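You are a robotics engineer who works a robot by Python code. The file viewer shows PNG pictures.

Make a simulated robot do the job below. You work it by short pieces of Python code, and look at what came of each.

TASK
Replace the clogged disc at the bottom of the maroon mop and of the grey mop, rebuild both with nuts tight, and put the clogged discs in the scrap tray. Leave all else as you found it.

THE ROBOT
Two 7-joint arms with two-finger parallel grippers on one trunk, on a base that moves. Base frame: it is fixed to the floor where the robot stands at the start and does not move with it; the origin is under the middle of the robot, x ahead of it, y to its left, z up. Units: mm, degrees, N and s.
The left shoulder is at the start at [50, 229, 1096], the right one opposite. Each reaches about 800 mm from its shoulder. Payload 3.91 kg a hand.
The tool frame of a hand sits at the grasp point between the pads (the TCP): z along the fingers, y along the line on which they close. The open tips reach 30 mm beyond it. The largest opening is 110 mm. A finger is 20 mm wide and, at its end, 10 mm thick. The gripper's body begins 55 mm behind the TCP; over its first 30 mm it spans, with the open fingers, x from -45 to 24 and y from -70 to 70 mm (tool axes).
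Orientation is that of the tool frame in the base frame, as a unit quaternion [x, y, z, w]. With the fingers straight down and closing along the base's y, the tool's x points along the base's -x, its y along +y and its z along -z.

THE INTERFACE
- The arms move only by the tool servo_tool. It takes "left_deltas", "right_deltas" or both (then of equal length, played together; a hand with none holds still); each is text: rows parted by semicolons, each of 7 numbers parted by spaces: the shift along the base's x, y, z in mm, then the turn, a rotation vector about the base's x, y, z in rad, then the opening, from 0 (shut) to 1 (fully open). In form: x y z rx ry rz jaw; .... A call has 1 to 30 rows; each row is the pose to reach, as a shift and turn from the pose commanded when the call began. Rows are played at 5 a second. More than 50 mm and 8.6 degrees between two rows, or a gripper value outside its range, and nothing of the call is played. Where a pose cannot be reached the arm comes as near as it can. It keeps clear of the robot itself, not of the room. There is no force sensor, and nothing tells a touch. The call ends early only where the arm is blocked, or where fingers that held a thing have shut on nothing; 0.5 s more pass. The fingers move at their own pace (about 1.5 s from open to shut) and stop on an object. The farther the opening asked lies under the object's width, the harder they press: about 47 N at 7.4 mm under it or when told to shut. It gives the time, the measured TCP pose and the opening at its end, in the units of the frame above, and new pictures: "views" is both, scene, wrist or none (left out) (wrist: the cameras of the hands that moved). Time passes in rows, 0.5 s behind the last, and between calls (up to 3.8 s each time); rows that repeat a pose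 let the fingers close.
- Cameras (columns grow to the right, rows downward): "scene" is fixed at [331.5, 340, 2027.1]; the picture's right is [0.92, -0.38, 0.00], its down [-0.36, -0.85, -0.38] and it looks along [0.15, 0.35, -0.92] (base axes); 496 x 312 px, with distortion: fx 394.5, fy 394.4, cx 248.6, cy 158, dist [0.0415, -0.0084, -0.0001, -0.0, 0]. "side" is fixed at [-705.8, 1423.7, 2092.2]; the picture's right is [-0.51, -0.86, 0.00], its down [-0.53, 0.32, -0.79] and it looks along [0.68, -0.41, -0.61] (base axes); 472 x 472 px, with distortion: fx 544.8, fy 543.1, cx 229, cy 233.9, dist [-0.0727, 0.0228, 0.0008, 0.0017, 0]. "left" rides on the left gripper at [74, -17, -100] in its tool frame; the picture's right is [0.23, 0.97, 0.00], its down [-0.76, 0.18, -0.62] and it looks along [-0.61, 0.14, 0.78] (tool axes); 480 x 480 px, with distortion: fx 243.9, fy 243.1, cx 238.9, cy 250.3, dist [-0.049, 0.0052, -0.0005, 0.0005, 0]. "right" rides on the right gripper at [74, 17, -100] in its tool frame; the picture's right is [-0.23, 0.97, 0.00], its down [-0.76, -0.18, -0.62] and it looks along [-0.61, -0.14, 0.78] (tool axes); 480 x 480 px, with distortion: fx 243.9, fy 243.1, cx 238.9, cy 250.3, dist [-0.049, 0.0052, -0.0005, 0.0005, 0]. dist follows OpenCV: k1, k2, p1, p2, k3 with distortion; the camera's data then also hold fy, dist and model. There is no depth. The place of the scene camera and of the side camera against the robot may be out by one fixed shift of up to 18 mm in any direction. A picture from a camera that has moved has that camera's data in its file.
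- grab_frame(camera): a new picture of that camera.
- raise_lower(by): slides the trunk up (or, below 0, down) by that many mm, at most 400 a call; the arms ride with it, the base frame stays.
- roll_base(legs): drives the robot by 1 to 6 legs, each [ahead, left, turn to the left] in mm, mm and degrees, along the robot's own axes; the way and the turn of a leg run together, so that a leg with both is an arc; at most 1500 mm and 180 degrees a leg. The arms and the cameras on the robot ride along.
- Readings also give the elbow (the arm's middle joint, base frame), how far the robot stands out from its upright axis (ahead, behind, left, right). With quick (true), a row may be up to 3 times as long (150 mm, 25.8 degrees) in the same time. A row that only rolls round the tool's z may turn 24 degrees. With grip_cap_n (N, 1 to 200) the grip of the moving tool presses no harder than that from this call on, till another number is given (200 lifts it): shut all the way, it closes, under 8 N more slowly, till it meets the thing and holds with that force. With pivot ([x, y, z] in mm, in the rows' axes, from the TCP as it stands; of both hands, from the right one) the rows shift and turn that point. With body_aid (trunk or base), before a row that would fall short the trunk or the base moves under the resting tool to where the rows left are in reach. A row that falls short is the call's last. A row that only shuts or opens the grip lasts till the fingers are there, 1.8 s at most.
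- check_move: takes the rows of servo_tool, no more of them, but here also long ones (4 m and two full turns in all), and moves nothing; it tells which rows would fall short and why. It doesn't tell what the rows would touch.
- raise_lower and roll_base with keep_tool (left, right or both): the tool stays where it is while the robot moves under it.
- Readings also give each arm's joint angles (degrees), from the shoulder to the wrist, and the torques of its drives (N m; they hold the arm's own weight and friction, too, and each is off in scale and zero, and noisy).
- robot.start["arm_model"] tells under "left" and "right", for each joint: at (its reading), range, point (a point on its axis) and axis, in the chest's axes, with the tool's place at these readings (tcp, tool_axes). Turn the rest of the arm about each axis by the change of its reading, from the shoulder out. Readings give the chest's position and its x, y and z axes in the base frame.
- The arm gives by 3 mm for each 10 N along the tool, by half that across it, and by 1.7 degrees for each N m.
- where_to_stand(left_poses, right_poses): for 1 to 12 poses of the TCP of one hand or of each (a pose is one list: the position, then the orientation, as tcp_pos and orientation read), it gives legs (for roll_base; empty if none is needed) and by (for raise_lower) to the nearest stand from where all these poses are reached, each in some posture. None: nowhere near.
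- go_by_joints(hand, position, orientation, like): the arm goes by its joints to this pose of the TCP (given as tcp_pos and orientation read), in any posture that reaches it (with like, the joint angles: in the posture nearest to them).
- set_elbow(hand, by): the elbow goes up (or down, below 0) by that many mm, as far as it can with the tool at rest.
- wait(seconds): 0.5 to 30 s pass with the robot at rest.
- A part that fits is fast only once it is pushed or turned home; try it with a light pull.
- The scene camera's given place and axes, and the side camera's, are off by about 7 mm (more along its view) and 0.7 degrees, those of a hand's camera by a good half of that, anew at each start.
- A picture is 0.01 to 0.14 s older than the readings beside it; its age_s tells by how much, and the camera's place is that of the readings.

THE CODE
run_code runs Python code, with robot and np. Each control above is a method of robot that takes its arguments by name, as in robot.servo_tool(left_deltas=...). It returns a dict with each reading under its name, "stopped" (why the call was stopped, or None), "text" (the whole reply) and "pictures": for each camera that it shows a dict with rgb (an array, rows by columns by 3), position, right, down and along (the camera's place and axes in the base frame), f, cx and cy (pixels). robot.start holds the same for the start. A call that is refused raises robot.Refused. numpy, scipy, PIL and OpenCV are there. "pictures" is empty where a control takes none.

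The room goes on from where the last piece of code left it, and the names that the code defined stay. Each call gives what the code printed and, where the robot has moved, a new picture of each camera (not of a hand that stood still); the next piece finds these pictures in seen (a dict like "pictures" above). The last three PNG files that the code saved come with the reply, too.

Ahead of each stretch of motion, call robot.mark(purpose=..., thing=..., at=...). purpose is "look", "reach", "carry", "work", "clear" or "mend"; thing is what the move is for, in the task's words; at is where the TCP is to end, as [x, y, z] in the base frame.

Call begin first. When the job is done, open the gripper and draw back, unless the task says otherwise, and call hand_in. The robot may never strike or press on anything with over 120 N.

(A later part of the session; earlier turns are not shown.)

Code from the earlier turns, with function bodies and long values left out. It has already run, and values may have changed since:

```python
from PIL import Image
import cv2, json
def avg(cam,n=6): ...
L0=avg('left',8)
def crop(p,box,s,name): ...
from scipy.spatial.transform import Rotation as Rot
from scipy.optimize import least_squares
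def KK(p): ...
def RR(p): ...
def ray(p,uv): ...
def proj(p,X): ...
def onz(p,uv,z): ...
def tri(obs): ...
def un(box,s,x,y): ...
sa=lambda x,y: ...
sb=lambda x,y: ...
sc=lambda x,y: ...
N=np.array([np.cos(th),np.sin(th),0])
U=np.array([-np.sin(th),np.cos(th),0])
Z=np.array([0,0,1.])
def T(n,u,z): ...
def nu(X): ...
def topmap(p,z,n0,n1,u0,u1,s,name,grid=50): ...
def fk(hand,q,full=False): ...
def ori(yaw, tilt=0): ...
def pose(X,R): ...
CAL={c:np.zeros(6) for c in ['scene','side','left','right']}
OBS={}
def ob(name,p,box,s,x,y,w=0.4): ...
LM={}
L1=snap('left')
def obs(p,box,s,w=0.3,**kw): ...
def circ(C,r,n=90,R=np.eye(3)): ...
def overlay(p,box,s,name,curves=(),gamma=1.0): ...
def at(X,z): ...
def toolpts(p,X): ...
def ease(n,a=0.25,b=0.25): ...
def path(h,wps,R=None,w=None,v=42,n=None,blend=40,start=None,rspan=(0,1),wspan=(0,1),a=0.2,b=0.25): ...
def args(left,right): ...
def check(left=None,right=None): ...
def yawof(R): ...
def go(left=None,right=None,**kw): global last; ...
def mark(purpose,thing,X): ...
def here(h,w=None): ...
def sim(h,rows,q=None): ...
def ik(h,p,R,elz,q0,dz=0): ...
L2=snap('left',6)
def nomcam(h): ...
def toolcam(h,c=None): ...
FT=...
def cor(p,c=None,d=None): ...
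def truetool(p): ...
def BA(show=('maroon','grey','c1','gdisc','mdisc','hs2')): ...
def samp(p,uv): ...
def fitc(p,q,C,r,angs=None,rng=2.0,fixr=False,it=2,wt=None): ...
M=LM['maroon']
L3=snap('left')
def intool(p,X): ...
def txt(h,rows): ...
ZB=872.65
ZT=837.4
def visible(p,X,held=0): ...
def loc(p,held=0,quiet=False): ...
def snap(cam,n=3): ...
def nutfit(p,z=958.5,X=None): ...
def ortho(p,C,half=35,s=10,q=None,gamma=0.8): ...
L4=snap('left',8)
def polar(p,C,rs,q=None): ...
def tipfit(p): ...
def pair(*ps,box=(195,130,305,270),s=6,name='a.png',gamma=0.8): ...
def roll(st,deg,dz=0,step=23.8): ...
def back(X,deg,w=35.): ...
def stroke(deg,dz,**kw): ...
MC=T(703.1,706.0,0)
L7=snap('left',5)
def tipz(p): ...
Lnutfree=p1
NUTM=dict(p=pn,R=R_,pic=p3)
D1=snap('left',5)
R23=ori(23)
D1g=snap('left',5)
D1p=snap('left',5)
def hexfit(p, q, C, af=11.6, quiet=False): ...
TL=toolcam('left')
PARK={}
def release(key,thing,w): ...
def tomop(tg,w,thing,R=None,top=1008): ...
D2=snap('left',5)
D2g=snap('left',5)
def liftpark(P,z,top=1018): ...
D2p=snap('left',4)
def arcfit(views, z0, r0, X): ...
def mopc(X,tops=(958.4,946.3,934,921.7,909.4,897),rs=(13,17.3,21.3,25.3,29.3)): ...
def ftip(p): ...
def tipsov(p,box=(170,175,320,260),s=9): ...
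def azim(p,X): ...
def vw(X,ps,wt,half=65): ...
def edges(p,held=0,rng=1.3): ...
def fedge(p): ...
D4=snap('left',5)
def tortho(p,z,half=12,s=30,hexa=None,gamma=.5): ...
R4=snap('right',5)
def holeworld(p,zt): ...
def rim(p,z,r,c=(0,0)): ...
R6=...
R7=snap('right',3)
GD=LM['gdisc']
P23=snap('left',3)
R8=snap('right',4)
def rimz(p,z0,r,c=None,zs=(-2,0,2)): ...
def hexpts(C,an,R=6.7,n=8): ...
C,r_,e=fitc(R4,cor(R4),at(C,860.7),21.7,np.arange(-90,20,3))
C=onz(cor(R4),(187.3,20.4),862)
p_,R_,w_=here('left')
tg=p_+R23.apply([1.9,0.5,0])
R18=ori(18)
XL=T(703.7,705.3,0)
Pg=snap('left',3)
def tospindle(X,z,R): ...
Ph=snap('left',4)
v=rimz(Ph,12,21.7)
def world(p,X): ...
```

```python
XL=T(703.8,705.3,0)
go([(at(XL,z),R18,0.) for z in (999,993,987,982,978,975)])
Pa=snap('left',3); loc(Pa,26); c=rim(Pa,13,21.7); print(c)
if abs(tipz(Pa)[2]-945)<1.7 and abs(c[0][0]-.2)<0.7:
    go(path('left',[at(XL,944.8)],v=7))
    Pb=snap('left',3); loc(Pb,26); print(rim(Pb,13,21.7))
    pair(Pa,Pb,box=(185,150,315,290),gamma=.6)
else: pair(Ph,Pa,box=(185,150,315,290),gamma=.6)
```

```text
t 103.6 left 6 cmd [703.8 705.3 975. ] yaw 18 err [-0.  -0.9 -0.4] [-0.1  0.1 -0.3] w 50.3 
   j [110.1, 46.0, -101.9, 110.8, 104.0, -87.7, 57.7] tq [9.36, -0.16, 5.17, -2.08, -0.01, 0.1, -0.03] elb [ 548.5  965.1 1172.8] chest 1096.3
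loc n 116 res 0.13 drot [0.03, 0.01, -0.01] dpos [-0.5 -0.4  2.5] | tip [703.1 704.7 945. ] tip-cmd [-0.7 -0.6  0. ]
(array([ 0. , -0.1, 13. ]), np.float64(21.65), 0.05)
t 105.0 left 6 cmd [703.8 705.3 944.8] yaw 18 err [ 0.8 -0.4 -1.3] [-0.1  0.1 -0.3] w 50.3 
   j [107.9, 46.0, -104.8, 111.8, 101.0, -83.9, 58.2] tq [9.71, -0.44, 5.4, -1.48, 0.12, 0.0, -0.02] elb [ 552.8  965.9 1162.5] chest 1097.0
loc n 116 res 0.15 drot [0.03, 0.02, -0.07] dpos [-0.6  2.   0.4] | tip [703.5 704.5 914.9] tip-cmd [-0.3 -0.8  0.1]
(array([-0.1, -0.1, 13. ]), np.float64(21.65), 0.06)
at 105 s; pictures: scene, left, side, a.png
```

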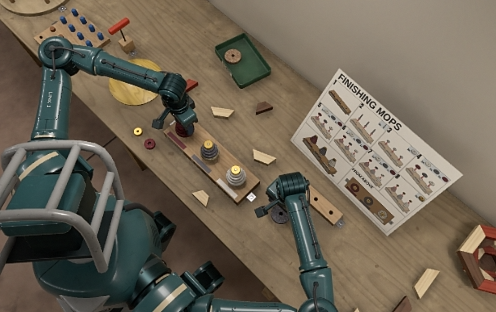

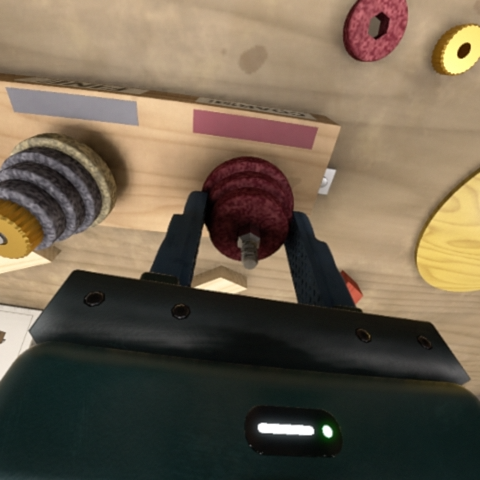

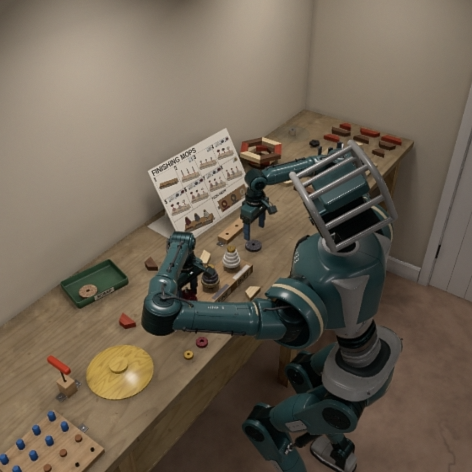

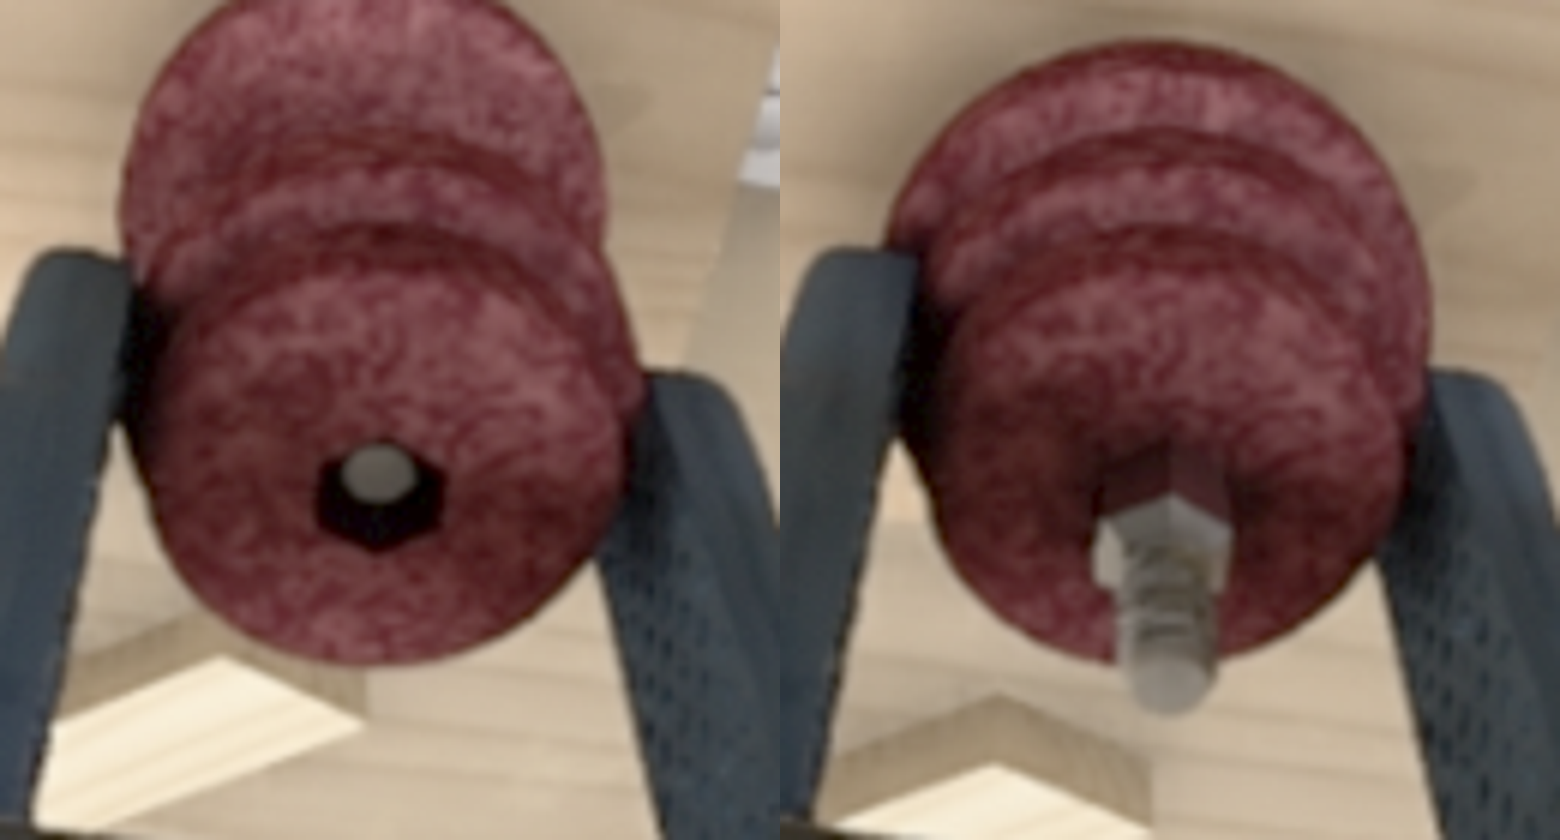

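```python
def letgo(w,thing):
    p_,R_,w_=here('left'); mark('clear',thing,p_); go([(p_,R_,w)])
def topark(tg,R,w,thing,top=1010):
    p_,R_,w_=here('left'); mark('reach',thing,tg)
    go(path('left',[at(p_,top),at(tg,top-14),tg],R=R,w=w,blend=[22,55],v=38,rspan=(.15,.8),wspan=(.25,.7),a=.3,b=.4))
letgo(63.,'second and third disc of the maroon mop')
topark(T(598.8,770.3,873.0),R23,52,'top disc of the maroon mop')
P1=snap('left',3); v=rimz(P1,24,17.45); print(hexfit(P1,TL,[0,0,v[0]]))
assert abs(v[3])<5 and abs(v[4])<4 and 22<v[0]<26.5
p_,R_,w_=here('left'); tg=p_+R23.apply([v[3]-.2,v[4],0])
mark('carry','top disc of the maroon mop',at(XL,970))
go([(tg,R23,44.),(tg,R23,0.)])
Pg=snap('left',3); rimz(Pg,24,17.45); print(hexfit(Pg,TL,[0,0,v[0]]))
tospindle(XL,1003,R18)
Ph=snap('left',4); loc(Ph,18); v=rimz(Ph,24,17.45,c=(0,0))
print('hole',nu(world(Ph,[v[1]+.4,v[2],v[0]])))
pair(Pg,Ph,box=(185,150,315,290),gamma=.6)
```

```text
t 105.6 left 1 cmd [703.8 705.3 944.8] yaw 18 err [ 0.6 -0.4 -1.4] [-0.1  0.  -0.3] w 63.2 
   j [107.9, 46.0, -104.8, 111.8, 100.9, -83.8, 58.3] tq [9.68, -0.3, 5.57, -1.83, 0.11, 0.0, -0.08] elb [ 552.8  965.9 1162.5] chest 1096.9
t 108.4 left 12 cmd [598.8 770.3 873. ] yaw 23 err [ 0.3  0.7 -0.4] [-0.  -0.1  0.1] w 52.8 
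   j [104.8, 67.8, -113.8, 135.9, 86.5, -78.9, 67.2] tq [6.25, -1.42, 4.88, 0.17, 0.12, 0.01, -0.04] elb [ 467.2 1033.4 1122.4] chest 1095.1
top z 22.8 rim (-0.6,0.5) hex (0.0,0.4) [17.33, 17.62, 17.9] [0.08, 0.09, 0.08]
(array([ 0. ,  0.4, 22.8]), np.float64(50.5), np.float64(0.98))
t 109.8 left 2 cmd [599.  770.7 873. ] yaw 23 err [-0.1  0.2 -0.2] [-0.  -0.2  0.1] w 34.6 
   j [104.8, 67.7, -113.8, 135.9, 86.5, -78.9, 67.3] tq [5.94, -0.92, 4.57, -0.12, 0.06, 0.04, -0.03] elb [ 467.2 1033.4 1122.4] chest 1095.1
top z 24.6 rim (-2.0,0.4) hex (-1.2,0.3) [17.09, 17.37, 17.64] [0.05, 0.06, 0.06]
(array([-0.1, -0. , 22.8]), np.float64(49.8), np.float64(0.98))
t 112.6 left 12 cmd [ 703.8  705.3 1003. ] yaw 18 err [ 0.3 -0.6 -1.3] [-0.  -0.1  0.3] w 34.6 
   j [113.8, 45.6, -101.4, 109.6, 107.4, -90.0, 57.3] tq [9.07, -0.27, 5.54, -2.09, 0.01, 0.07, -0.03] elb [ 545.7  962.3 1187.3] chest 1096.7
loc n 130 res 0.20 drot [0.1, 0.02, -0.08] dpos [-1.2 -0.9  1.5] | tip [703.  704.5 972.5] tip-cmd [-0.8 -0.8 -0.5]
top z 25.3 rim (-2.4,0.5) hex (-0.8,0.0) [17.05, 17.32, 17.52] [0.05, 0.06, 0.08]
hole [705.  704.8 977.2]
at 113 s; pictures: scene, left, side, a.png
```

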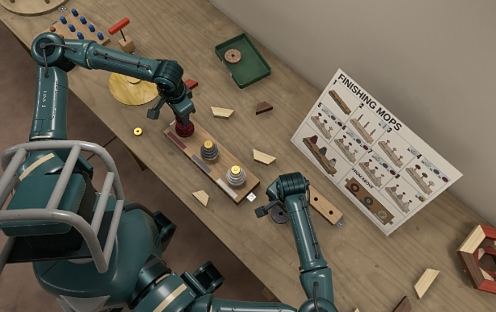

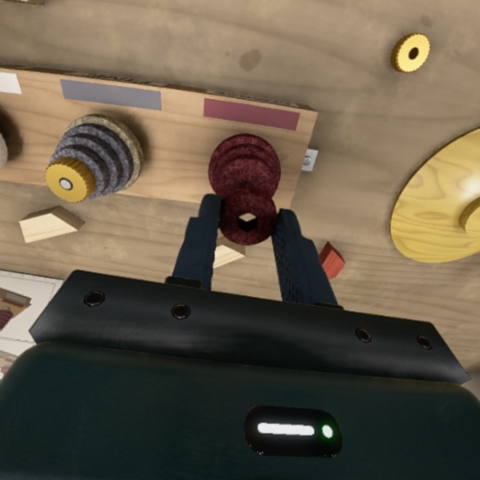

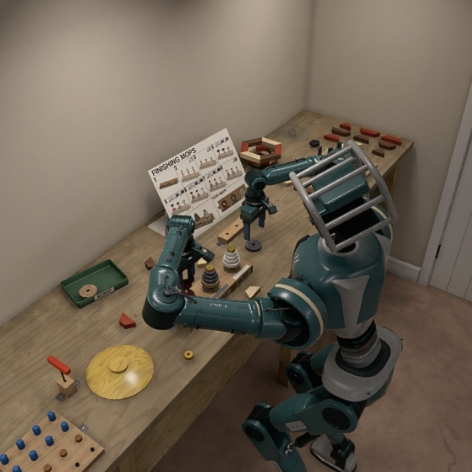

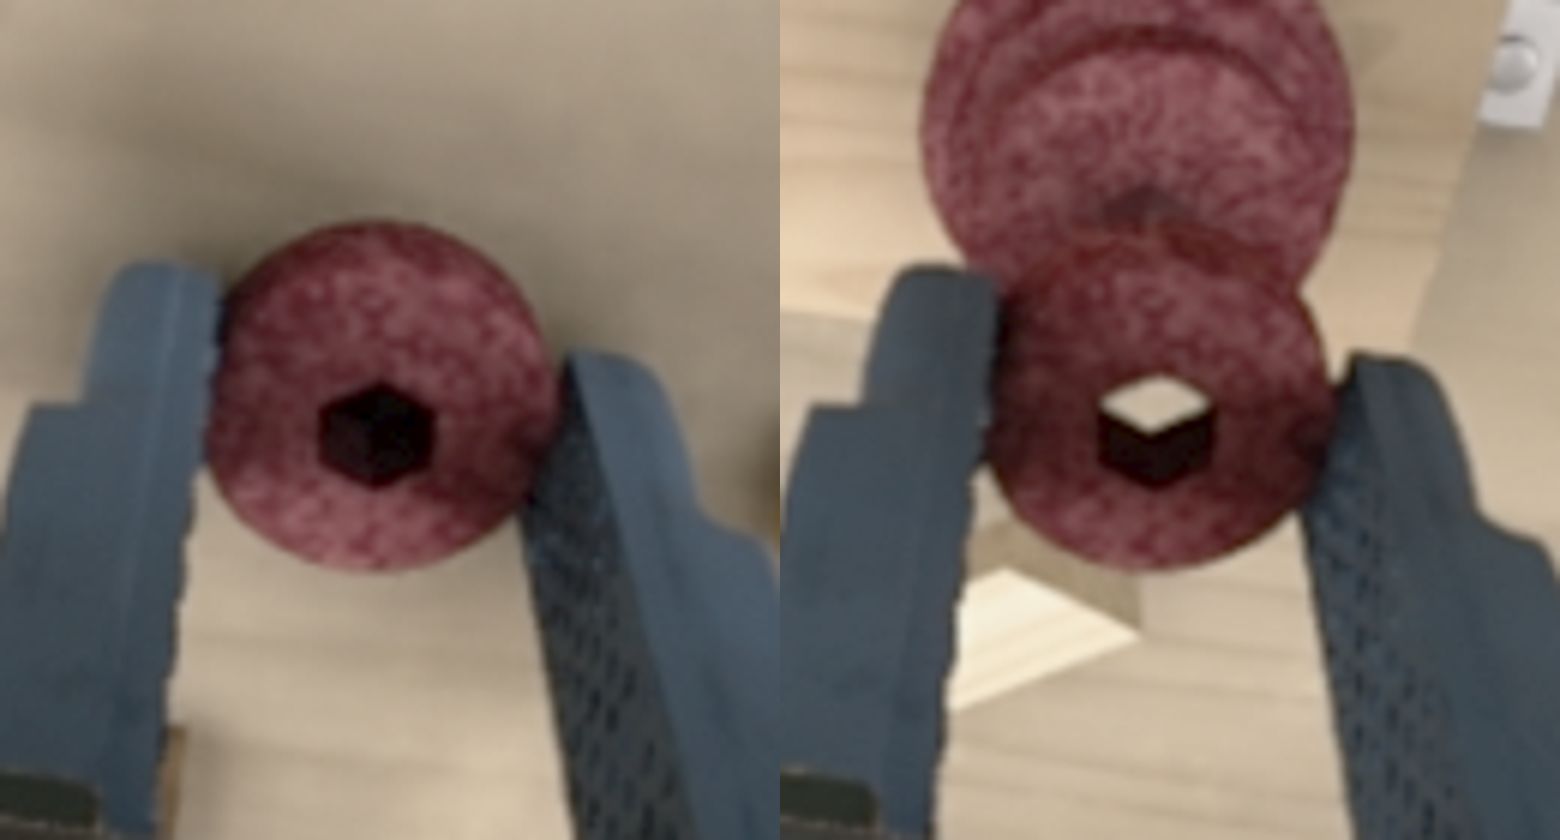

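```python
X1=T(703.3,705.1,0)
go([(at(X1,z),R18,0.) for z in (999,993,987,982,978,975,972,969.6)])
Pa=snap('left',3); loc(Pa,18); print(rim(Pa,25,17.45),rim(Ph,25,17.45),intool(Pa,at(M,946.5)))
pair(D1g,Pa,box=(185,150,315,290),gamma=.6)
```

```text
t 114.7 left 8 cmd [703.3 705.1 969.6] yaw 18 err [-0.1  0.7  0. ] [-0.  -0.1  0.3] w 34.6 
   j [110.3, 46.2, -102.8, 111.4, 103.6, -86.7, 58.3] tq [8.54, 0.02, 4.96, -1.79, 0.04, 0.0, -0.05] elb [ 549.3  963.1 1173.8] chest 1096.8
loc n 116 res 0.12 drot [0.01, 0.01, -0.05] dpos [-0.5  0.1  0.8] | tip [702.1 704.7 940.8] tip-cmd [-1.2 -0.4  1.2]
(array([-1.2,  0.2, 25. ]), np.float64(17.21), 0.06) (array([-1.3,  0.1, 25. ]), np.float64(17.25), 0.05) [-0.9 -0.2 24.3]
at 115 s; pictures: scene, left, side, a.png
```

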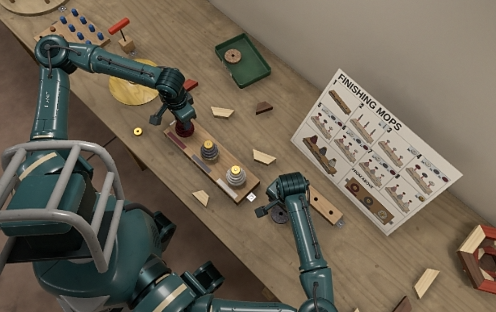

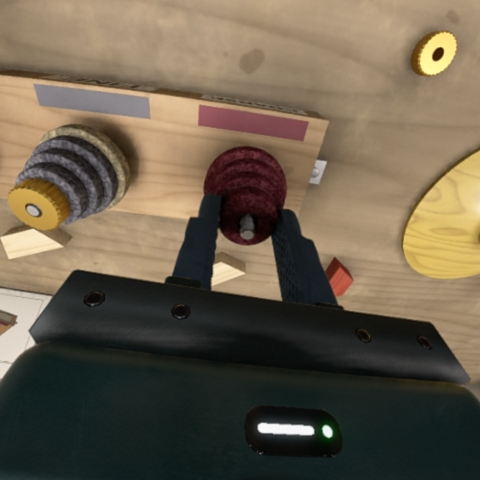

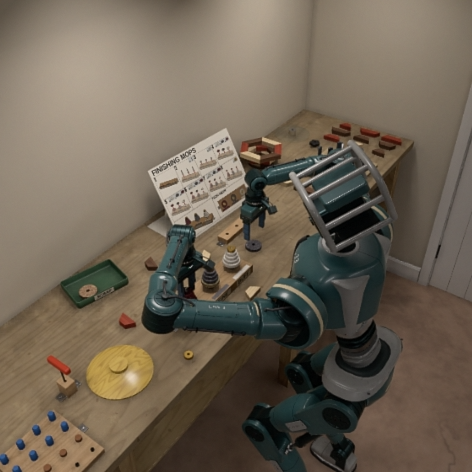

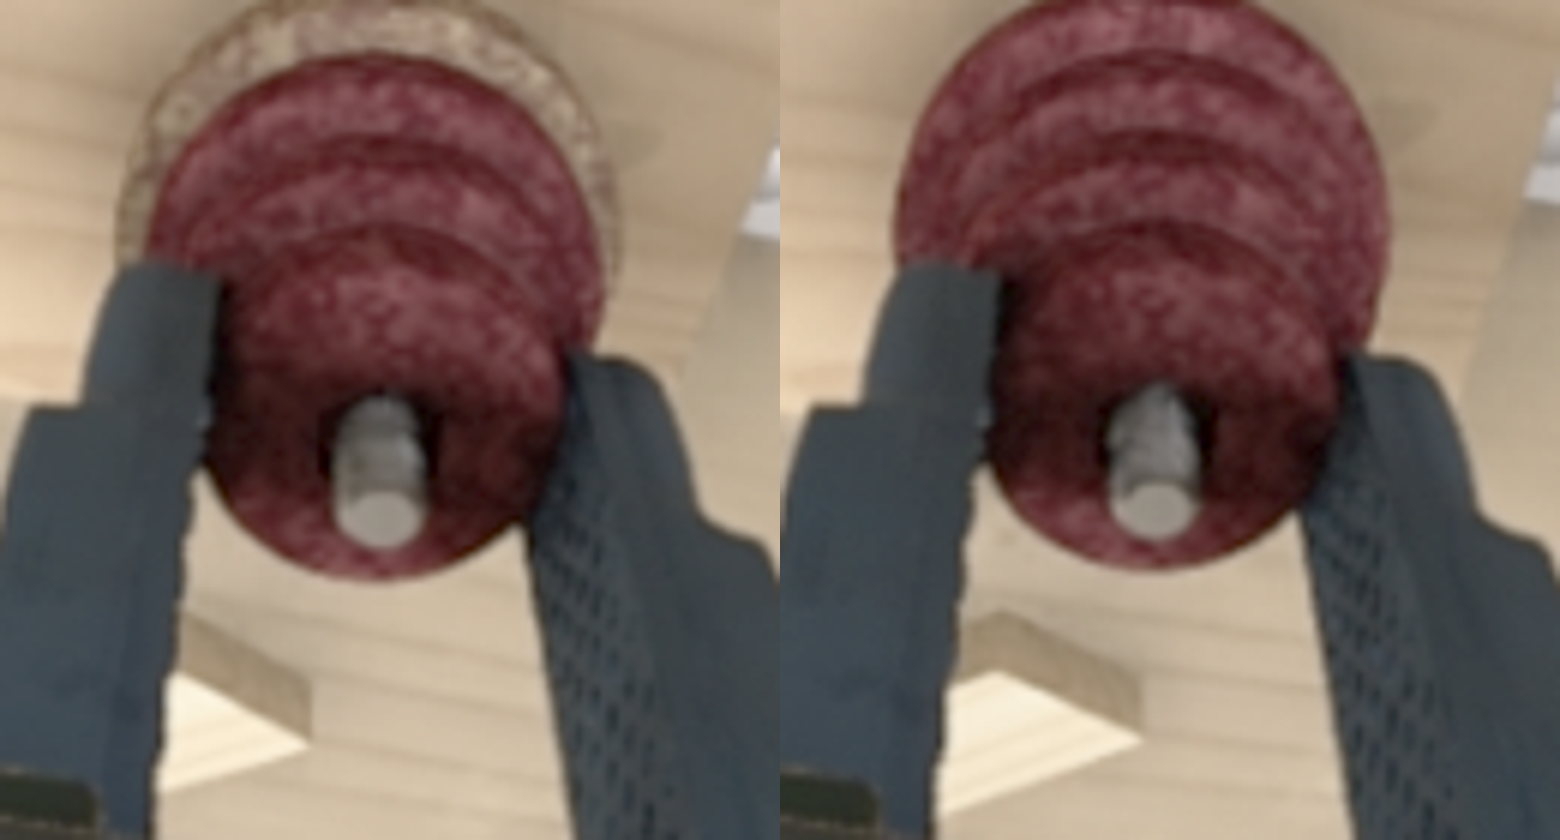

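```python
letgo(48.,'top disc of the maroon mop')
topark(NUTM['p']+Z*0.3,NUTM['R'],42,'nut of the maroon mop')
N0=snap('left',4); tipfit(N0); tipfit(NUTM['pic']); loc(N0); loc(NUTM['pic'])
def relpose(ref,p,planes):
    # shift of the hand between two near pictures, from tracked points on known planes
    g0,g1=[cv2.cvtColor(q['rgb'],cv2.COLOR_RGB2GRAY).astype(np.float32) for q in (ref,p)]; g1*=np.median(g0[:240])/np.median(g1[:240]); g0,g1=[g.clip(0,255).astype(np.uint8) for g in (g0,g1)]
    X=[];Y=[]
    for uv,z in planes:
        a=np.float32([[uv]]); b,s,e=cv2.calcOpticalFlowPyrLK(g0,g1,a,None,winSize=(19,19),maxLevel=2)
        X.append(onz(cor(ref),uv,z)); Y.append(b[0,0])
    d0=ref.get('d',np.zeros(6))
    f=least_squares(lambda d:np.r_[((proj(cor(ref,None,d0+d),X)-Y)/.2).ravel(),d/[.15,.15,.15,3,3,3]],np.zeros(6),loss='soft_l1')
    q=dict(ref); q['d']=d0+f.x; print('shift',nu(tipz(q)-tipz(ref)),'res',np.round(f.fun[:-6]*.2,1)); return tipz(q)-tipz(ref)
sh=relpose(NUTM['pic'],N0,[((248,225),849),((95,184),ZB),((72,243),841),((28,195),ZB),((30,50),ZT),((331,198),ZT),((36,160),855)])
pair(NUTM['pic'],N0)
```

```text
t 115.2 left 1 cmd [703.3 705.1 969.6] yaw 18 err [-0.2  0.7 -0.1] [-0.  -0.1  0.3] w 48.4 
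   j [110.3, 46.2, -102.8, 111.5, 103.6, -86.7, 58.3] tq [9.49, -0.37, 5.39, -2.11, 0.08, 0.02, -0.04] elb [ 549.3  962.9 1173.4] chest 1096.7
t 118.2 left 13 cmd [600. 832. 870.] yaw 60 err [-1.6  0.8  0.2] [-0.2 -0.   0.1] w 42.6 
   j [102.8, 80.7, -112.1, 133.3, 85.1, -81.6, 89.5] tq [4.19, -1.41, 4.38, -0.56, -0.04, 0.11, -0.06] elb [ 404.6 1058.3 1102.9] chest 1097.2
bore [-0.48, -2.28, 20.0] (np.float64(3.85), 0.04) tip [-0.5, -2.36, 20.0] (np.float64(2.52), 0.09)
bore [0.03, -0.28, 20.0] (np.float64(3.89), 0.05) tip [0.01, -0.33, 20.0] (np.float64(2.46), 0.05)
loc n 12 res 0.06 drot [0.0, 0.01, 0.0] dpos [-0.4  0.4 -0.2] | tip [598.3 831.6 840.3] tip-cmd [-1.7 -0.4  0.3]
loc n 13 res 0.07 drot [-0.01, 0.01, -0.01] dpos [-0.6 -1.2 -0.3] | tip [599.6 830.5 839.9] tip-cmd [-0.4 -1.5  0.2]
shift [-1.5  1.1  0.1] res [ 0.4 -0.1 -1.3 -0.1 -0.   0.1  0.3  0.2  0.1 -0.4 -0.4  0.1  0.   0.1]
at 118 s; pictures: scene, left, side, a.png
```

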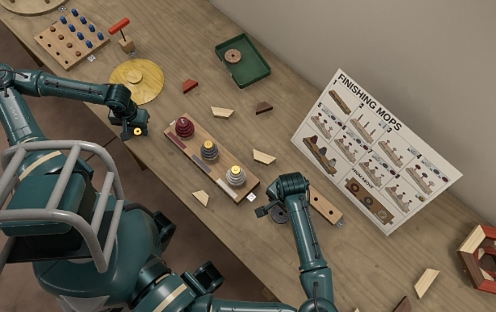

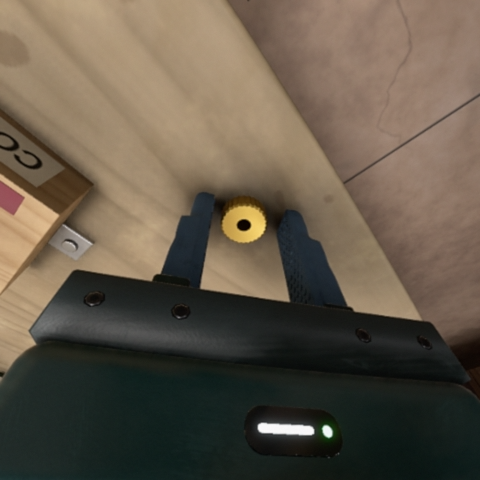

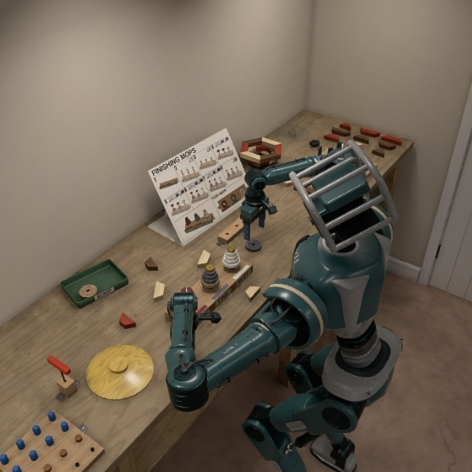

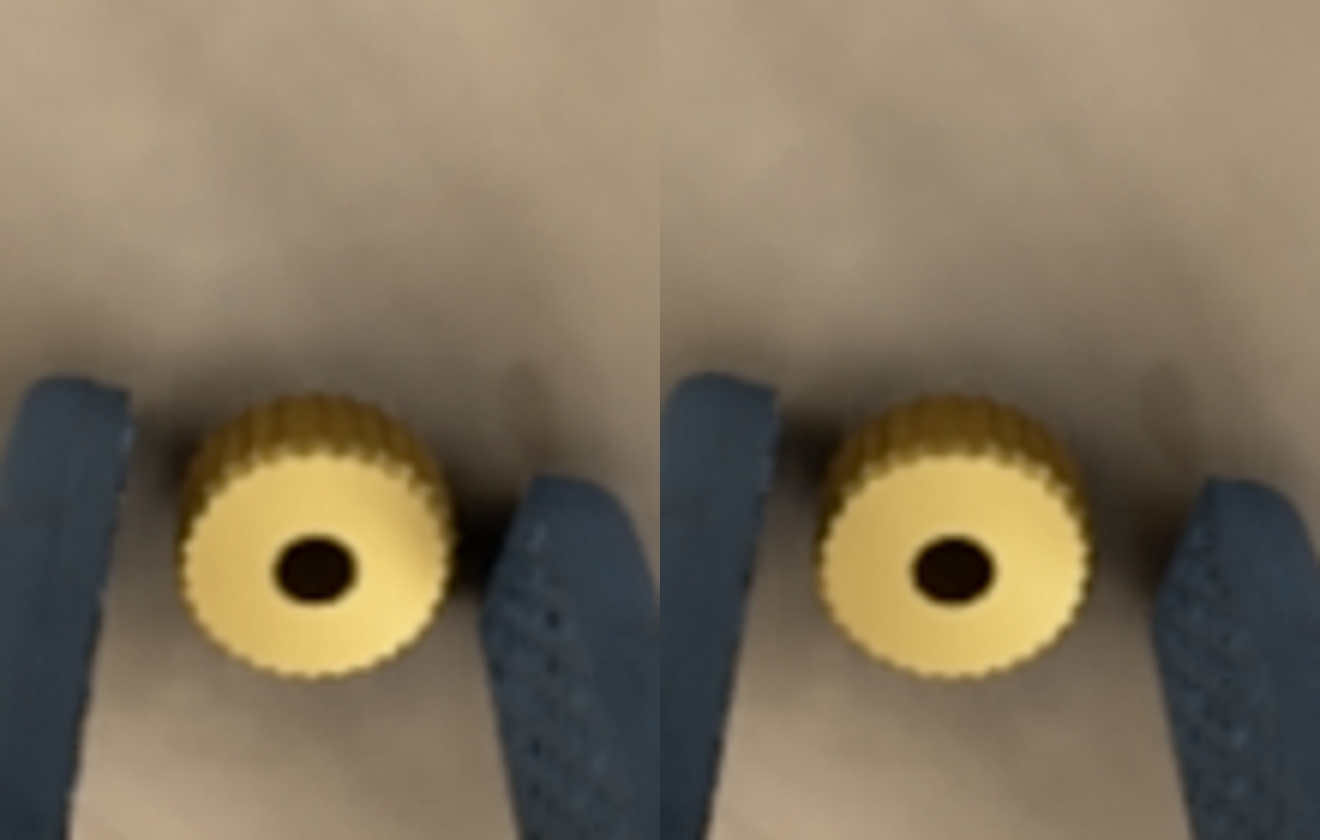

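```python
items=[(L3,'c2'),(Lnutfree,'c2'),(L4,'c2'),(D1,'c1'),(D2,'c1'),(Ph,'c1'),(D4,'c1'),(N0,'c1'),(L3,'grey'),(D1,'grey'),(Ph,'grey'),(Pa,'grey'),(D1,'maroon'),(D2,'maroon'),(Pb,'maroon'),(N0,'screwL')]
tiles=[];boxes=[]
for p,k in items:
    uv=proj(cor(p),LM[k]).round().astype(int); b=(uv[0]-15,uv[1]-15,uv[0]+15,uv[1]+15); boxes.append(b); tiles.append(overlay(p,b,10,None,[],1.0))
Image.fromarray(np.vstack([np.hstack(tiles[i:i+4]) for i in range(0,16,4)])).save('a.png')
```

```text
at 118 s; pictures: a.png
```

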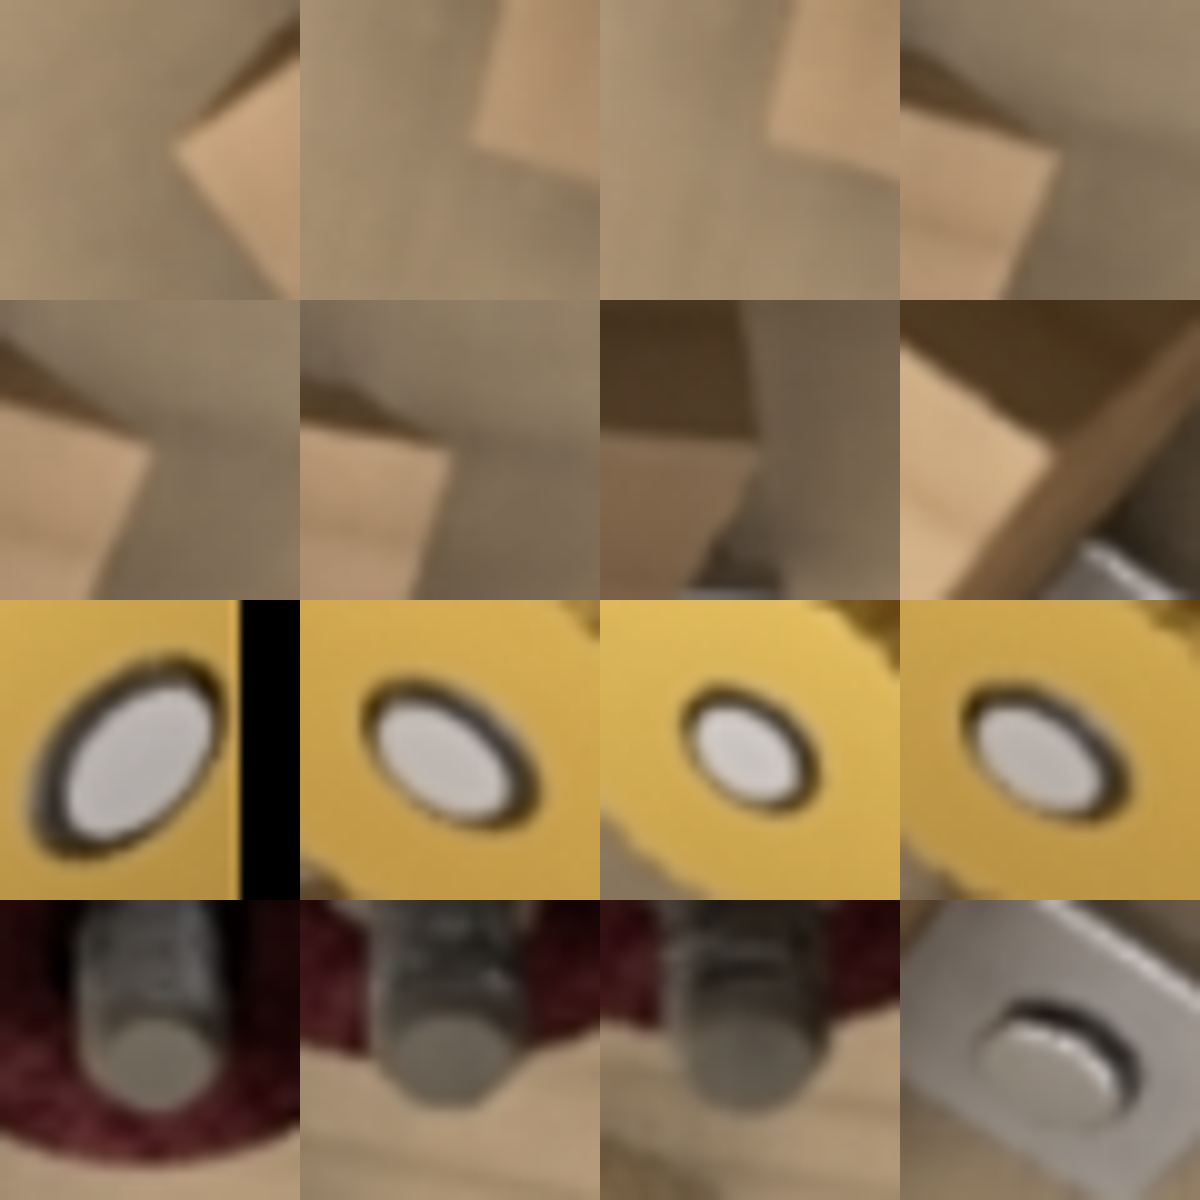

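```python
picks=[(172,150),(468,144),(765,143),(1062,154),(155,448),(454,451),(762,447),(1058,459),(141,762),(444,762),(748,755),(1040,760),(158,1063),(451,1061),(750,1063),(1048,1078)]
PO=[(p,k,np.array(un(b,10,x%300,y%300))) for (p,k),b,(x,y) in zip(items,boxes,picks)]
PO+=[(L3,'maroon',proj(TL,[0.16,-0.28,20])),(L4,'maroon',proj(TL,[0.29,-0.24,20])),(L7,'maroon',proj(TL,[2.08,-0.63,20]))]
for k in ('maroon','grey','white','c1','c2','c3','screwL'):
    PO+=[(p,k,uv) for p,uv,w in OBS[k] if p['cam']=='left']
pcs=[L0,L1,L2,L3,L4,L7,Lnutfree,D1,D2,D4,Ph,Pa,Pb,N0]; held={id(Ph):18,id(Pa):18,id(Pb):26}
ED=[edges(p,held.get(id(p),0)) for p in pcs]
ks=['maroon','grey','white','c1','c2','c3','screwL']
def unpack(x): return x[:6],x[6:9],x[9:9+21].reshape(-1,3),x[30:36],x[36:].reshape(-1,6)
def cam2(p,c,i,d):
    q=cor(p,c,d); q['f']=p['f']*(1+i[0]/100); q['fy']=p['fy']*(1+i[0]/100); q['cx']=p['cx']+i[1]; q['cy']=p['cy']+i[2]; return q
def strips2(X0,D,s):
    du=(X0@U-589)[:,None]; return X0+s[:3]+N*du*s[3]/115+U*du*s[4]/115+D*s[5]
def res(x,intr):
    c,i,L,s,Dd=unpack(x); r=[c/[.4,.4,.4,3,3,3],i/intr,((L-[LM[k] for k in ks])/3).ravel(),s/[3,3,3,1,1,.3],(Dd/[.12,.12,.12,1,1,1]).ravel(),(L[:3,2]-L[:3,2].mean())/.1,(L[3:6,2]-ZB-s[2]+.2)/.2]
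    t,R=nomcam('left'); tp=dict(TL); tp.update(position=t,right=R[0],down=R[1],along=R[2]); tp.pop('_R',None)
    r.append(((proj(cam2(tp,c,i,None),[[a[0]*9.6,a[1]*55.2/55,30] for a,b in FT['left']])-[un((90,160),5,*b) for a,b in FT['left']])/0.5).ravel())
    for p,d,(E,X0,D) in zip(pcs,Dd,ED):
        q=cam2(p,c,i,d); X=strips2(X0,D,s); a=proj(q,X); tn=proj(q,X+np.cross(D,Z))-a; nn=np.stack([tn[:,1],-tn[:,0]],1); nn/=np.linalg.norm(nn,axis=1)[:,None]
        r.append(((a-E)*nn).sum(1)/.45)
        for pp,k,uv in PO:
            if pp is p: r.append((proj(q,L[ks.index(k)])-uv)/.3)
    return np.concatenate(r)
x0=np.r_[CAL['left'],0,0,0,np.ravel([LM[k] for k in ks]),np.zeros(6),np.ravel([p['d'] for p in pcs])]
SOL=[]
for intr in ([.001,.001,.001],[1,3,3]):
    s=least_squares(res,x0,args=(np.array(intr),),loss='soft_l1',f_scale=1.5); c,i,L,st_,Dd=unpack(s.x); SOL.append(s.x); sd=np.sqrt(np.diag(np.linalg.inv(s.jac.T@s.jac)))
    print('cost',s.cost,'mount',np.round(c,2).tolist(),'intr',np.round(i,2).tolist(),'sd',np.round(sd[:9],2).tolist(),'strip',nu(st_[:3]),np.round(st_[3:],2).tolist())
    for k,X in zip(ks,L): print('  ',k,nu(X),end='')
    print()
    for p,d in zip(pcs,Dd): print('   ',round(yawof(Rot.from_quat(p['q']))),np.round(nu(d[:3]),2).tolist(),nu(d[3:]))
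```

```text
cost 141.61256802281434 mount [0.2, 0.12, -0.24, -4.77, -1.13, 0.61] intr [-0.0, -0.0, 0.0] sd [0.1, 0.08, 0.09, 0.26, 0.31, 0.4, 0.0, 0.0, 0.0] strip [0.4 1.5 2.9] [-0.06, -1.94, 0.15]
   maroon [702.7 703.8 960.6]   grey [703.  590.9 960.6]   white [702.9 476.9 960.6]   c1 [653.7 757.9 875.1]   c2 [751.1 757.8 875.2]   c3 [653.1 422.2 875.3]   screwL [702.5 769.7 846.3]
    0 [0.02, -0.03, -0.09] [ 2.7  5.8 -0.8]
    23 [0.02, -0.07, -0.03] [ 0.5 -2.1 -1.1]
    160 [0.16, -0.06, 0.08] [-0.3 -0.9 -1.1]
    160 [0.02, -0.03, 0.07] [-0.3  0.2  0.1]
    120 [0.08, 0.02, 0.09] [-0.4 -1.  -0.7]
    120 [-0.03, 0.05, -0.03] [-0.7  0.1 -2.6]
    120 [0.05, -0.03, 0.03] [-0.3  0.5 -1. ]
    23 [0.1, 0.02, -0.03] [-0.   0.   0.6]
    23 [0.01, 0.01, 0.02] [-0.   0.7 -0.2]
    10 [0.22, 0.45, -0.0] [-0.4  0.4  1.3]
    18 [0.08, 0.02, -0.05] [-0.2 -1.2  0.7]
    18 [-0.04, 0.01, -0.01] [ 0.6 -0.1  0.3]
    18 [0.01, -0.02, -0.04] [0.2 1.8 0.4]
    60 [-0.03, -0.02, 0.04] [ 1.6 -1.1  0.8]
cost 122.4016506875089 mount [1.06, 0.25, -0.25, -4.4, 0.01, -0.22] intr [0.1, 0.05, 5.46] sd [0.18, 0.09, 0.09, 0.31, 0.39, 0.69, 0.39, 0.43, 0.96] strip [0.4 1.6 2.1] [0.07, -2.03, 0.13]
   maroon [702.5 703.8 960.5]   grey [702.6 590.9 960.6]   white [702.3 477.3 960.5]   c1 [653.9 757.9 874.2]   c2 [751.4 757.8 874.4]   c3 [652.9 422.6 874.5]   screwL [702.3 769.5 845.6]
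    0 [0.1, -0.09, -0.11] [ 3.2  6.5 -0.2]
    23 [-0.03, -0.07, -0.05] [ 0.6 -1.3  0.2]
    160 [0.12, -0.05, 0.18] [-0.2 -0.7 -0. ]
    160 [0.04, -0.02, 0.06] [-0.1  0.1  0.3]
    120 [0.09, -0.01, 0.17] [-0.3 -1.2 -0.3]
    120 [0.0, 0.01, 0.01] [-0.6 -0.2 -1.9]
    120 [0.04, -0.04, 0.12] [-0.1  0.3 -0.5]
    23 [0.09, 0.05, -0.09] [-0.1  0.1  0.2]
    23 [0.02, 0.01, -0.04] [-0.1  0.7 -0.7]
    10 [0.14, 0.31, -0.0] [-0.7  0.5 -0.1]
    18 [0.09, 0.03, -0.07] [-0.3 -1.1  0.7]
    18 [-0.03, 0.03, -0.04] [ 0.5 -0.1 -0.1]
    18 [0.04, -0.01, -0.05] [ 0.1  1.7 -0.2]
    60 [-0.03, 0.0, 0.05] [ 1.  -0.9  0.2]
at 118 s; pictures: none, as the robot has not moved
```

```python
res0=res
def res2(x,intr):
    r=res0(x,intr); r[9:36]*=0.2; r[36+3:36+5]*=0.03; r[36+2]*=0.1; return r
for intr in ([1,3,3],[.001,.001,.001]):
    s=least_squares(res2,SOL[0],args=(np.array(intr),),loss='soft_l1',f_scale=1.5); c,i,L,st_,Dd=unpack(s.x); sd=np.sqrt(np.diag(np.linalg.inv(s.jac.T@s.jac)))
    print('cost',s.cost,'mount',np.round(c,2).tolist(),'intr',np.round(i,2).tolist(),'sd',np.round(sd[:9],2).tolist(),'strip',nu(st_[:3]),np.round(st_[3:],2).tolist(),np.round(sd[30:36],2).tolist())
    for k,X in zip(ks,L): print('  ',k,nu(X),end='')
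    print()
    for p,d in zip(pcs,Dd): print('   ',round(yawof(Rot.from_quat(p['q']))),np.round(nu(d[:3]),2).tolist(),nu(d[3:]))
```

```text
cost 98.74825326551993 mount [1.13, 0.22, -0.2, -4.38, 0.16, -0.66] intr [0.44, 0.25, 5.94] sd [0.18, 0.11, 0.11, 0.34, 0.4, 0.71, 0.41, 0.44, 0.97] strip [0.7 2.7 3.8] [-0.01, -3.0, 0.08] [0.48, 0.48, 0.67, 0.28, 0.31, 0.02]
   maroon [702.4 704.  961.5]   grey [702.6 591.7 961.5]   white [702.2 479.7 961.5]   c1 [654.2 757.5 875.9]   c2 [750.8 757.6 876.1]   c3 [653.2 425.6 876.2]   screwL [702.2 769.1 847.5]
    0 [-0.08, 0.03, -0.34] [ 5.5 13.7 -0.7]
    23 [-0.04, -0.05, -0.06] [ 0.7 -2.6 -0.3]
    160 [0.1, -0.04, 0.18] [-0.6 -0.5 -0.2]
    160 [0.01, 0.01, 0.07] [-0.6  0.5  0.4]
    120 [0.11, 0.02, 0.18] [-0.5 -0.8 -0. ]
    120 [0.04, 0.03, 0.02] [-0.8  0.1 -1.6]
    120 [0.06, -0.02, 0.13] [-0.3  0.7 -0.3]
    23 [0.12, 0.03, -0.1] [0.2 0.3 0.4]
    23 [0.04, -0.0, -0.05] [ 0.1  1.  -0.4]
    10 [0.13, 0.19, -0.06] [0.1 0.6 0.5]
    18 [0.1, 0.01, -0.08] [-0.2 -0.8  0.7]
    18 [-0.01, 0.01, -0.05] [0.7 0.1 0.1]
    18 [0.05, -0.03, -0.06] [0.4 2.  0.1]
    60 [-0.03, -0.03, 0.04] [ 2.1 -1.5  0.9]
cost 117.93047099080746 mount [0.25, 0.13, -0.2, -4.76, -1.18, 0.71] intr [-0.0, -0.0, 0.0] sd [0.1, 0.1, 0.11, 0.31, 0.32, 0.42, 0.0, 0.0, 0.0] strip [0.7 2.7 5.1] [-0.12, -3.06, 0.11] [0.49, 0.48, 0.72, 0.29, 0.32, 0.02]
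   maroon [702.5 703.9 961.8]   grey [702.8 592.  961.8]   white [702.8 479.6 961.8]   c1 [654.  757.4 877.3]   c2 [750.5 757.4 877.4]   c3 [653.3 425.6 877.5]   screwL [702.3 769.  848.9]
    0 [-0.21, 0.09, -0.36] [ 5.1 13.9 -1.6]
    23 [0.02, -0.07, -0.03] [ 0.9 -3.8 -2.6]
    160 [0.14, -0.04, 0.08] [-0.9 -0.6 -1.5]
    160 [0.01, -0.0, 0.06] [-0.8  0.5  0.4]
    120 [0.11, 0.05, 0.07] [-0.8 -0.6 -0.4]
    120 [0.0, 0.07, -0.06] [-1.1  0.5 -2.2]
    120 [0.06, -0.01, 0.01] [-0.6  0.9 -0.7]
    23 [0.12, 0.0, -0.02] [0.3 0.2 0.9]
    23 [0.03, -0.01, 0.02] [0.3 0.9 0.2]
    10 [0.18, 0.3, -0.05] [0.3 0.6 2.2]
    18 [0.09, -0.0, -0.04] [ 0.1 -1.   0.7]
    18 [-0.02, -0.0, -0.01] [0.9 0.1 0.5]
    18 [0.02, -0.04, -0.03] [0.5 2.  0.9]
    60 [-0.04, -0.04, 0.03] [ 2.9 -1.9  1.7]
at 118 s; pictures: none, as the robot has not moved
```

```python
p_,R_,w_=here('left'); tg=p_+R_.apply([-0.45,-2.2,0]); R120=ori(120)
mark('carry','nut of the maroon mop',at(MC,985))
go([(tg,R_,34.),(tg,R_,0.)],grip_cap_n=200)
N1=snap('left',3); tipfit(N1)
sh=relpose(NUTM['pic'],N1,[((95,184),ZB),((72,243),841),((28,195),ZB),((30,50),ZT),((331,198),ZT),((36,160),855)])
p_,R_,w_=here('left')
go(path('left',[at(p_,1004),at(MC,1013),at(MC,996.5)],R=R120,blend=[55,14],v=34,rspan=(.1,.92),a=.3,b=.4))
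N2=snap('left',4); loc(N2,13); tipfit(N2); loc(Lnutfree,13)
NP=[((45,25),852),((107,134),852),((304,139),ZB),((286,205),ZB),((326,92),ZB),((180,205),ZB),((71,216),852),((129,230),852),((248,146),905),((310,55),905)]
sh=relpose(Lnutfree,N2,NP[:8])
pair(Lnutfree,N2)
```

```text
t 118.9 left 2 cmd [601.7 830.5 870. ] yaw 60 err [-2.   0.4  0.1] [-0.1  0.1  0.1] w 25.0 
   j [102.7, 80.0, -112.0, 133.1, 85.1, -81.5, 89.9] tq [5.0, -0.97, 4.76, -0.2, 0.02, 0.04, -0.08] elb [ 403.4 1056.6 1108. ] chest 1097.2
bore [-0.34, -0.09, 20.0] (np.float64(3.85), 0.05) tip [-0.28, -0.16, 20.0] (np.float64(2.43), 0.1)
shift [ 0.1 -0.5 -0.1] res [ 0.1  0.1  0.1  0.1 -0.  -0.1 -0.1 -0.1 -0.1  0.   0.   0. ]
t 122.0 left 14 cmd [703.1 706.  996.5] yaw 120 err [ 0.1 -0.7 -0.1] [-0.3  0.  -0.2] w 25.0 
   j [117.3, 45.0, -106.7, 109.9, 109.1, -86.4, 158.2] tq [9.47, -0.45, 5.39, -2.64, -0.01, 0.11, -0.07] elb [ 546.7  957.6 1198.3] chest 1096.4
loc n 60 res 0.08 drot [-0.02, -0.02, -0.01] dpos [ 0.2 -0.6 -3. ] | tip [703.1 703.2 963.9] tip-cmd [-0.  -2.8 -2.6]
bore [-0.35, -0.1, 20.0] (np.float64(3.99), 0.05) tip [-0.4, -0.18, 20.0] (np.float64(2.5), 0.12)
loc n 58 res 0.07 drot [-0.0, -0.01, 0.0] dpos [-0.  -0.1 -1.8] | tip [702.4 704.4 955. ] tip-cmd [-0.7 -1.6 -2.5]
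shift [-0.2 -1.1  8.1] res [-0.  -0.1 -0.1  0.1  0.   0.2  0.5 -1.2 -0.1  0.1 -0.1  0.2  0.  -0.1  0.1 -0.2]
at 122 s; pictures: scene, left, side, a.png
```

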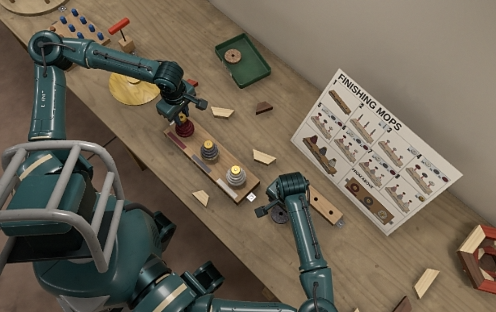

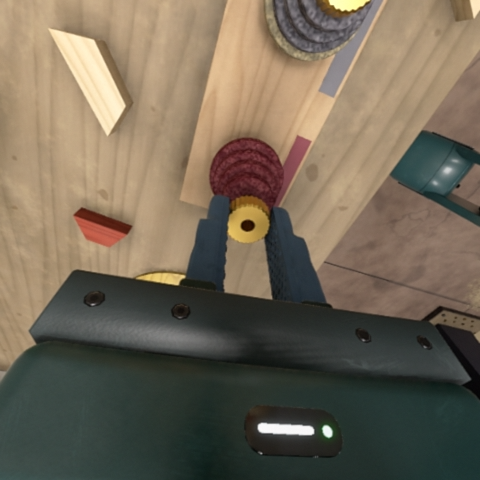

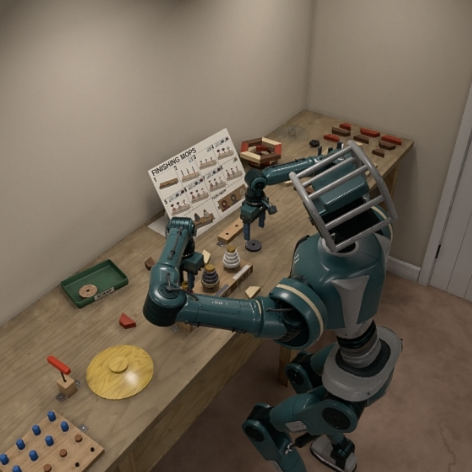

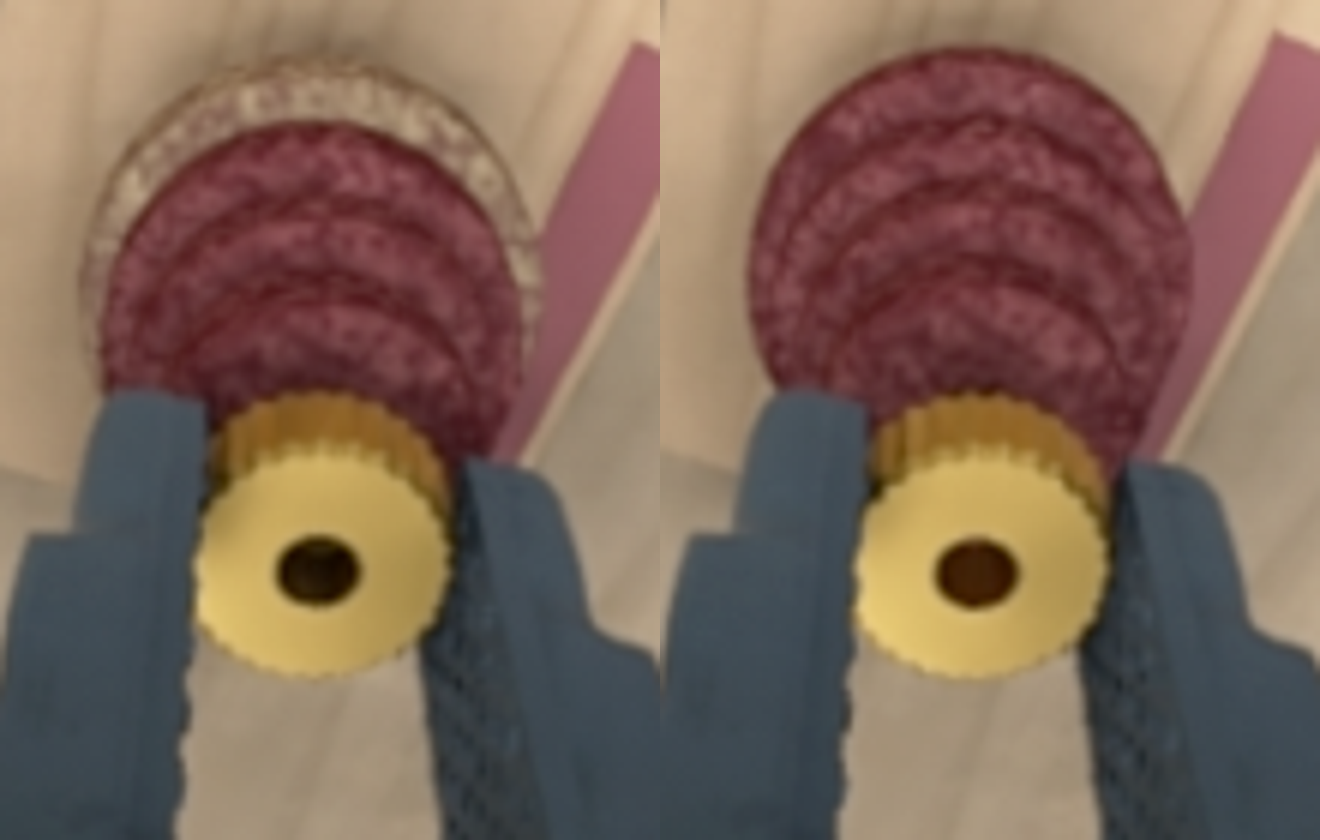

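```python
XN=T(703.0,706.5,0)
go([(at(XN,z),R120,0.) for z in (995,992,989,986,983.5)])
N3=snap('left',4); loc(N3,13); tipfit(N3); sh=relpose(Lnutfree,N3,NP[:8])
pair(Lnutfree,N3)
```

```text
t 123.2 left 5 cmd [703.  706.5 983.5] yaw 120 err [ 0.7 -1.3  9.1] [-0.5 -0.4 -0.1] w 25.0 
   j [116.6, 45.5, -106.8, 110.3, 108.1, -85.6, 158.2] tq [3.18, -0.74, 0.75, 0.0, 0.0, 0.09, 0.02] elb [ 542.3  959.5 1196.4] chest 1096.1
loc n 60 res 0.08 drot [0.0, -0.02, 0.02] dpos [ 0.4 -0.2 -2. ] | tip [703.6 703.7 959.6] tip-cmd [ 0.6 -2.8  6.1]
bore [-0.34, -0.13, 20.0] (np.float64(3.98), 0.05) tip [-0.4, -0.26, 20.0] (np.float64(2.5), 0.13)
shift [ 0.7 -0.8  4.3] res [-0.1 -0.  -0.1  0.1  0.   0.1  0.2 -0.3 -0.1  0.1  0.   0.1  0.  -0.1 -0.  -0.2]
at 123 s; pictures: scene, left, side, a.png
```

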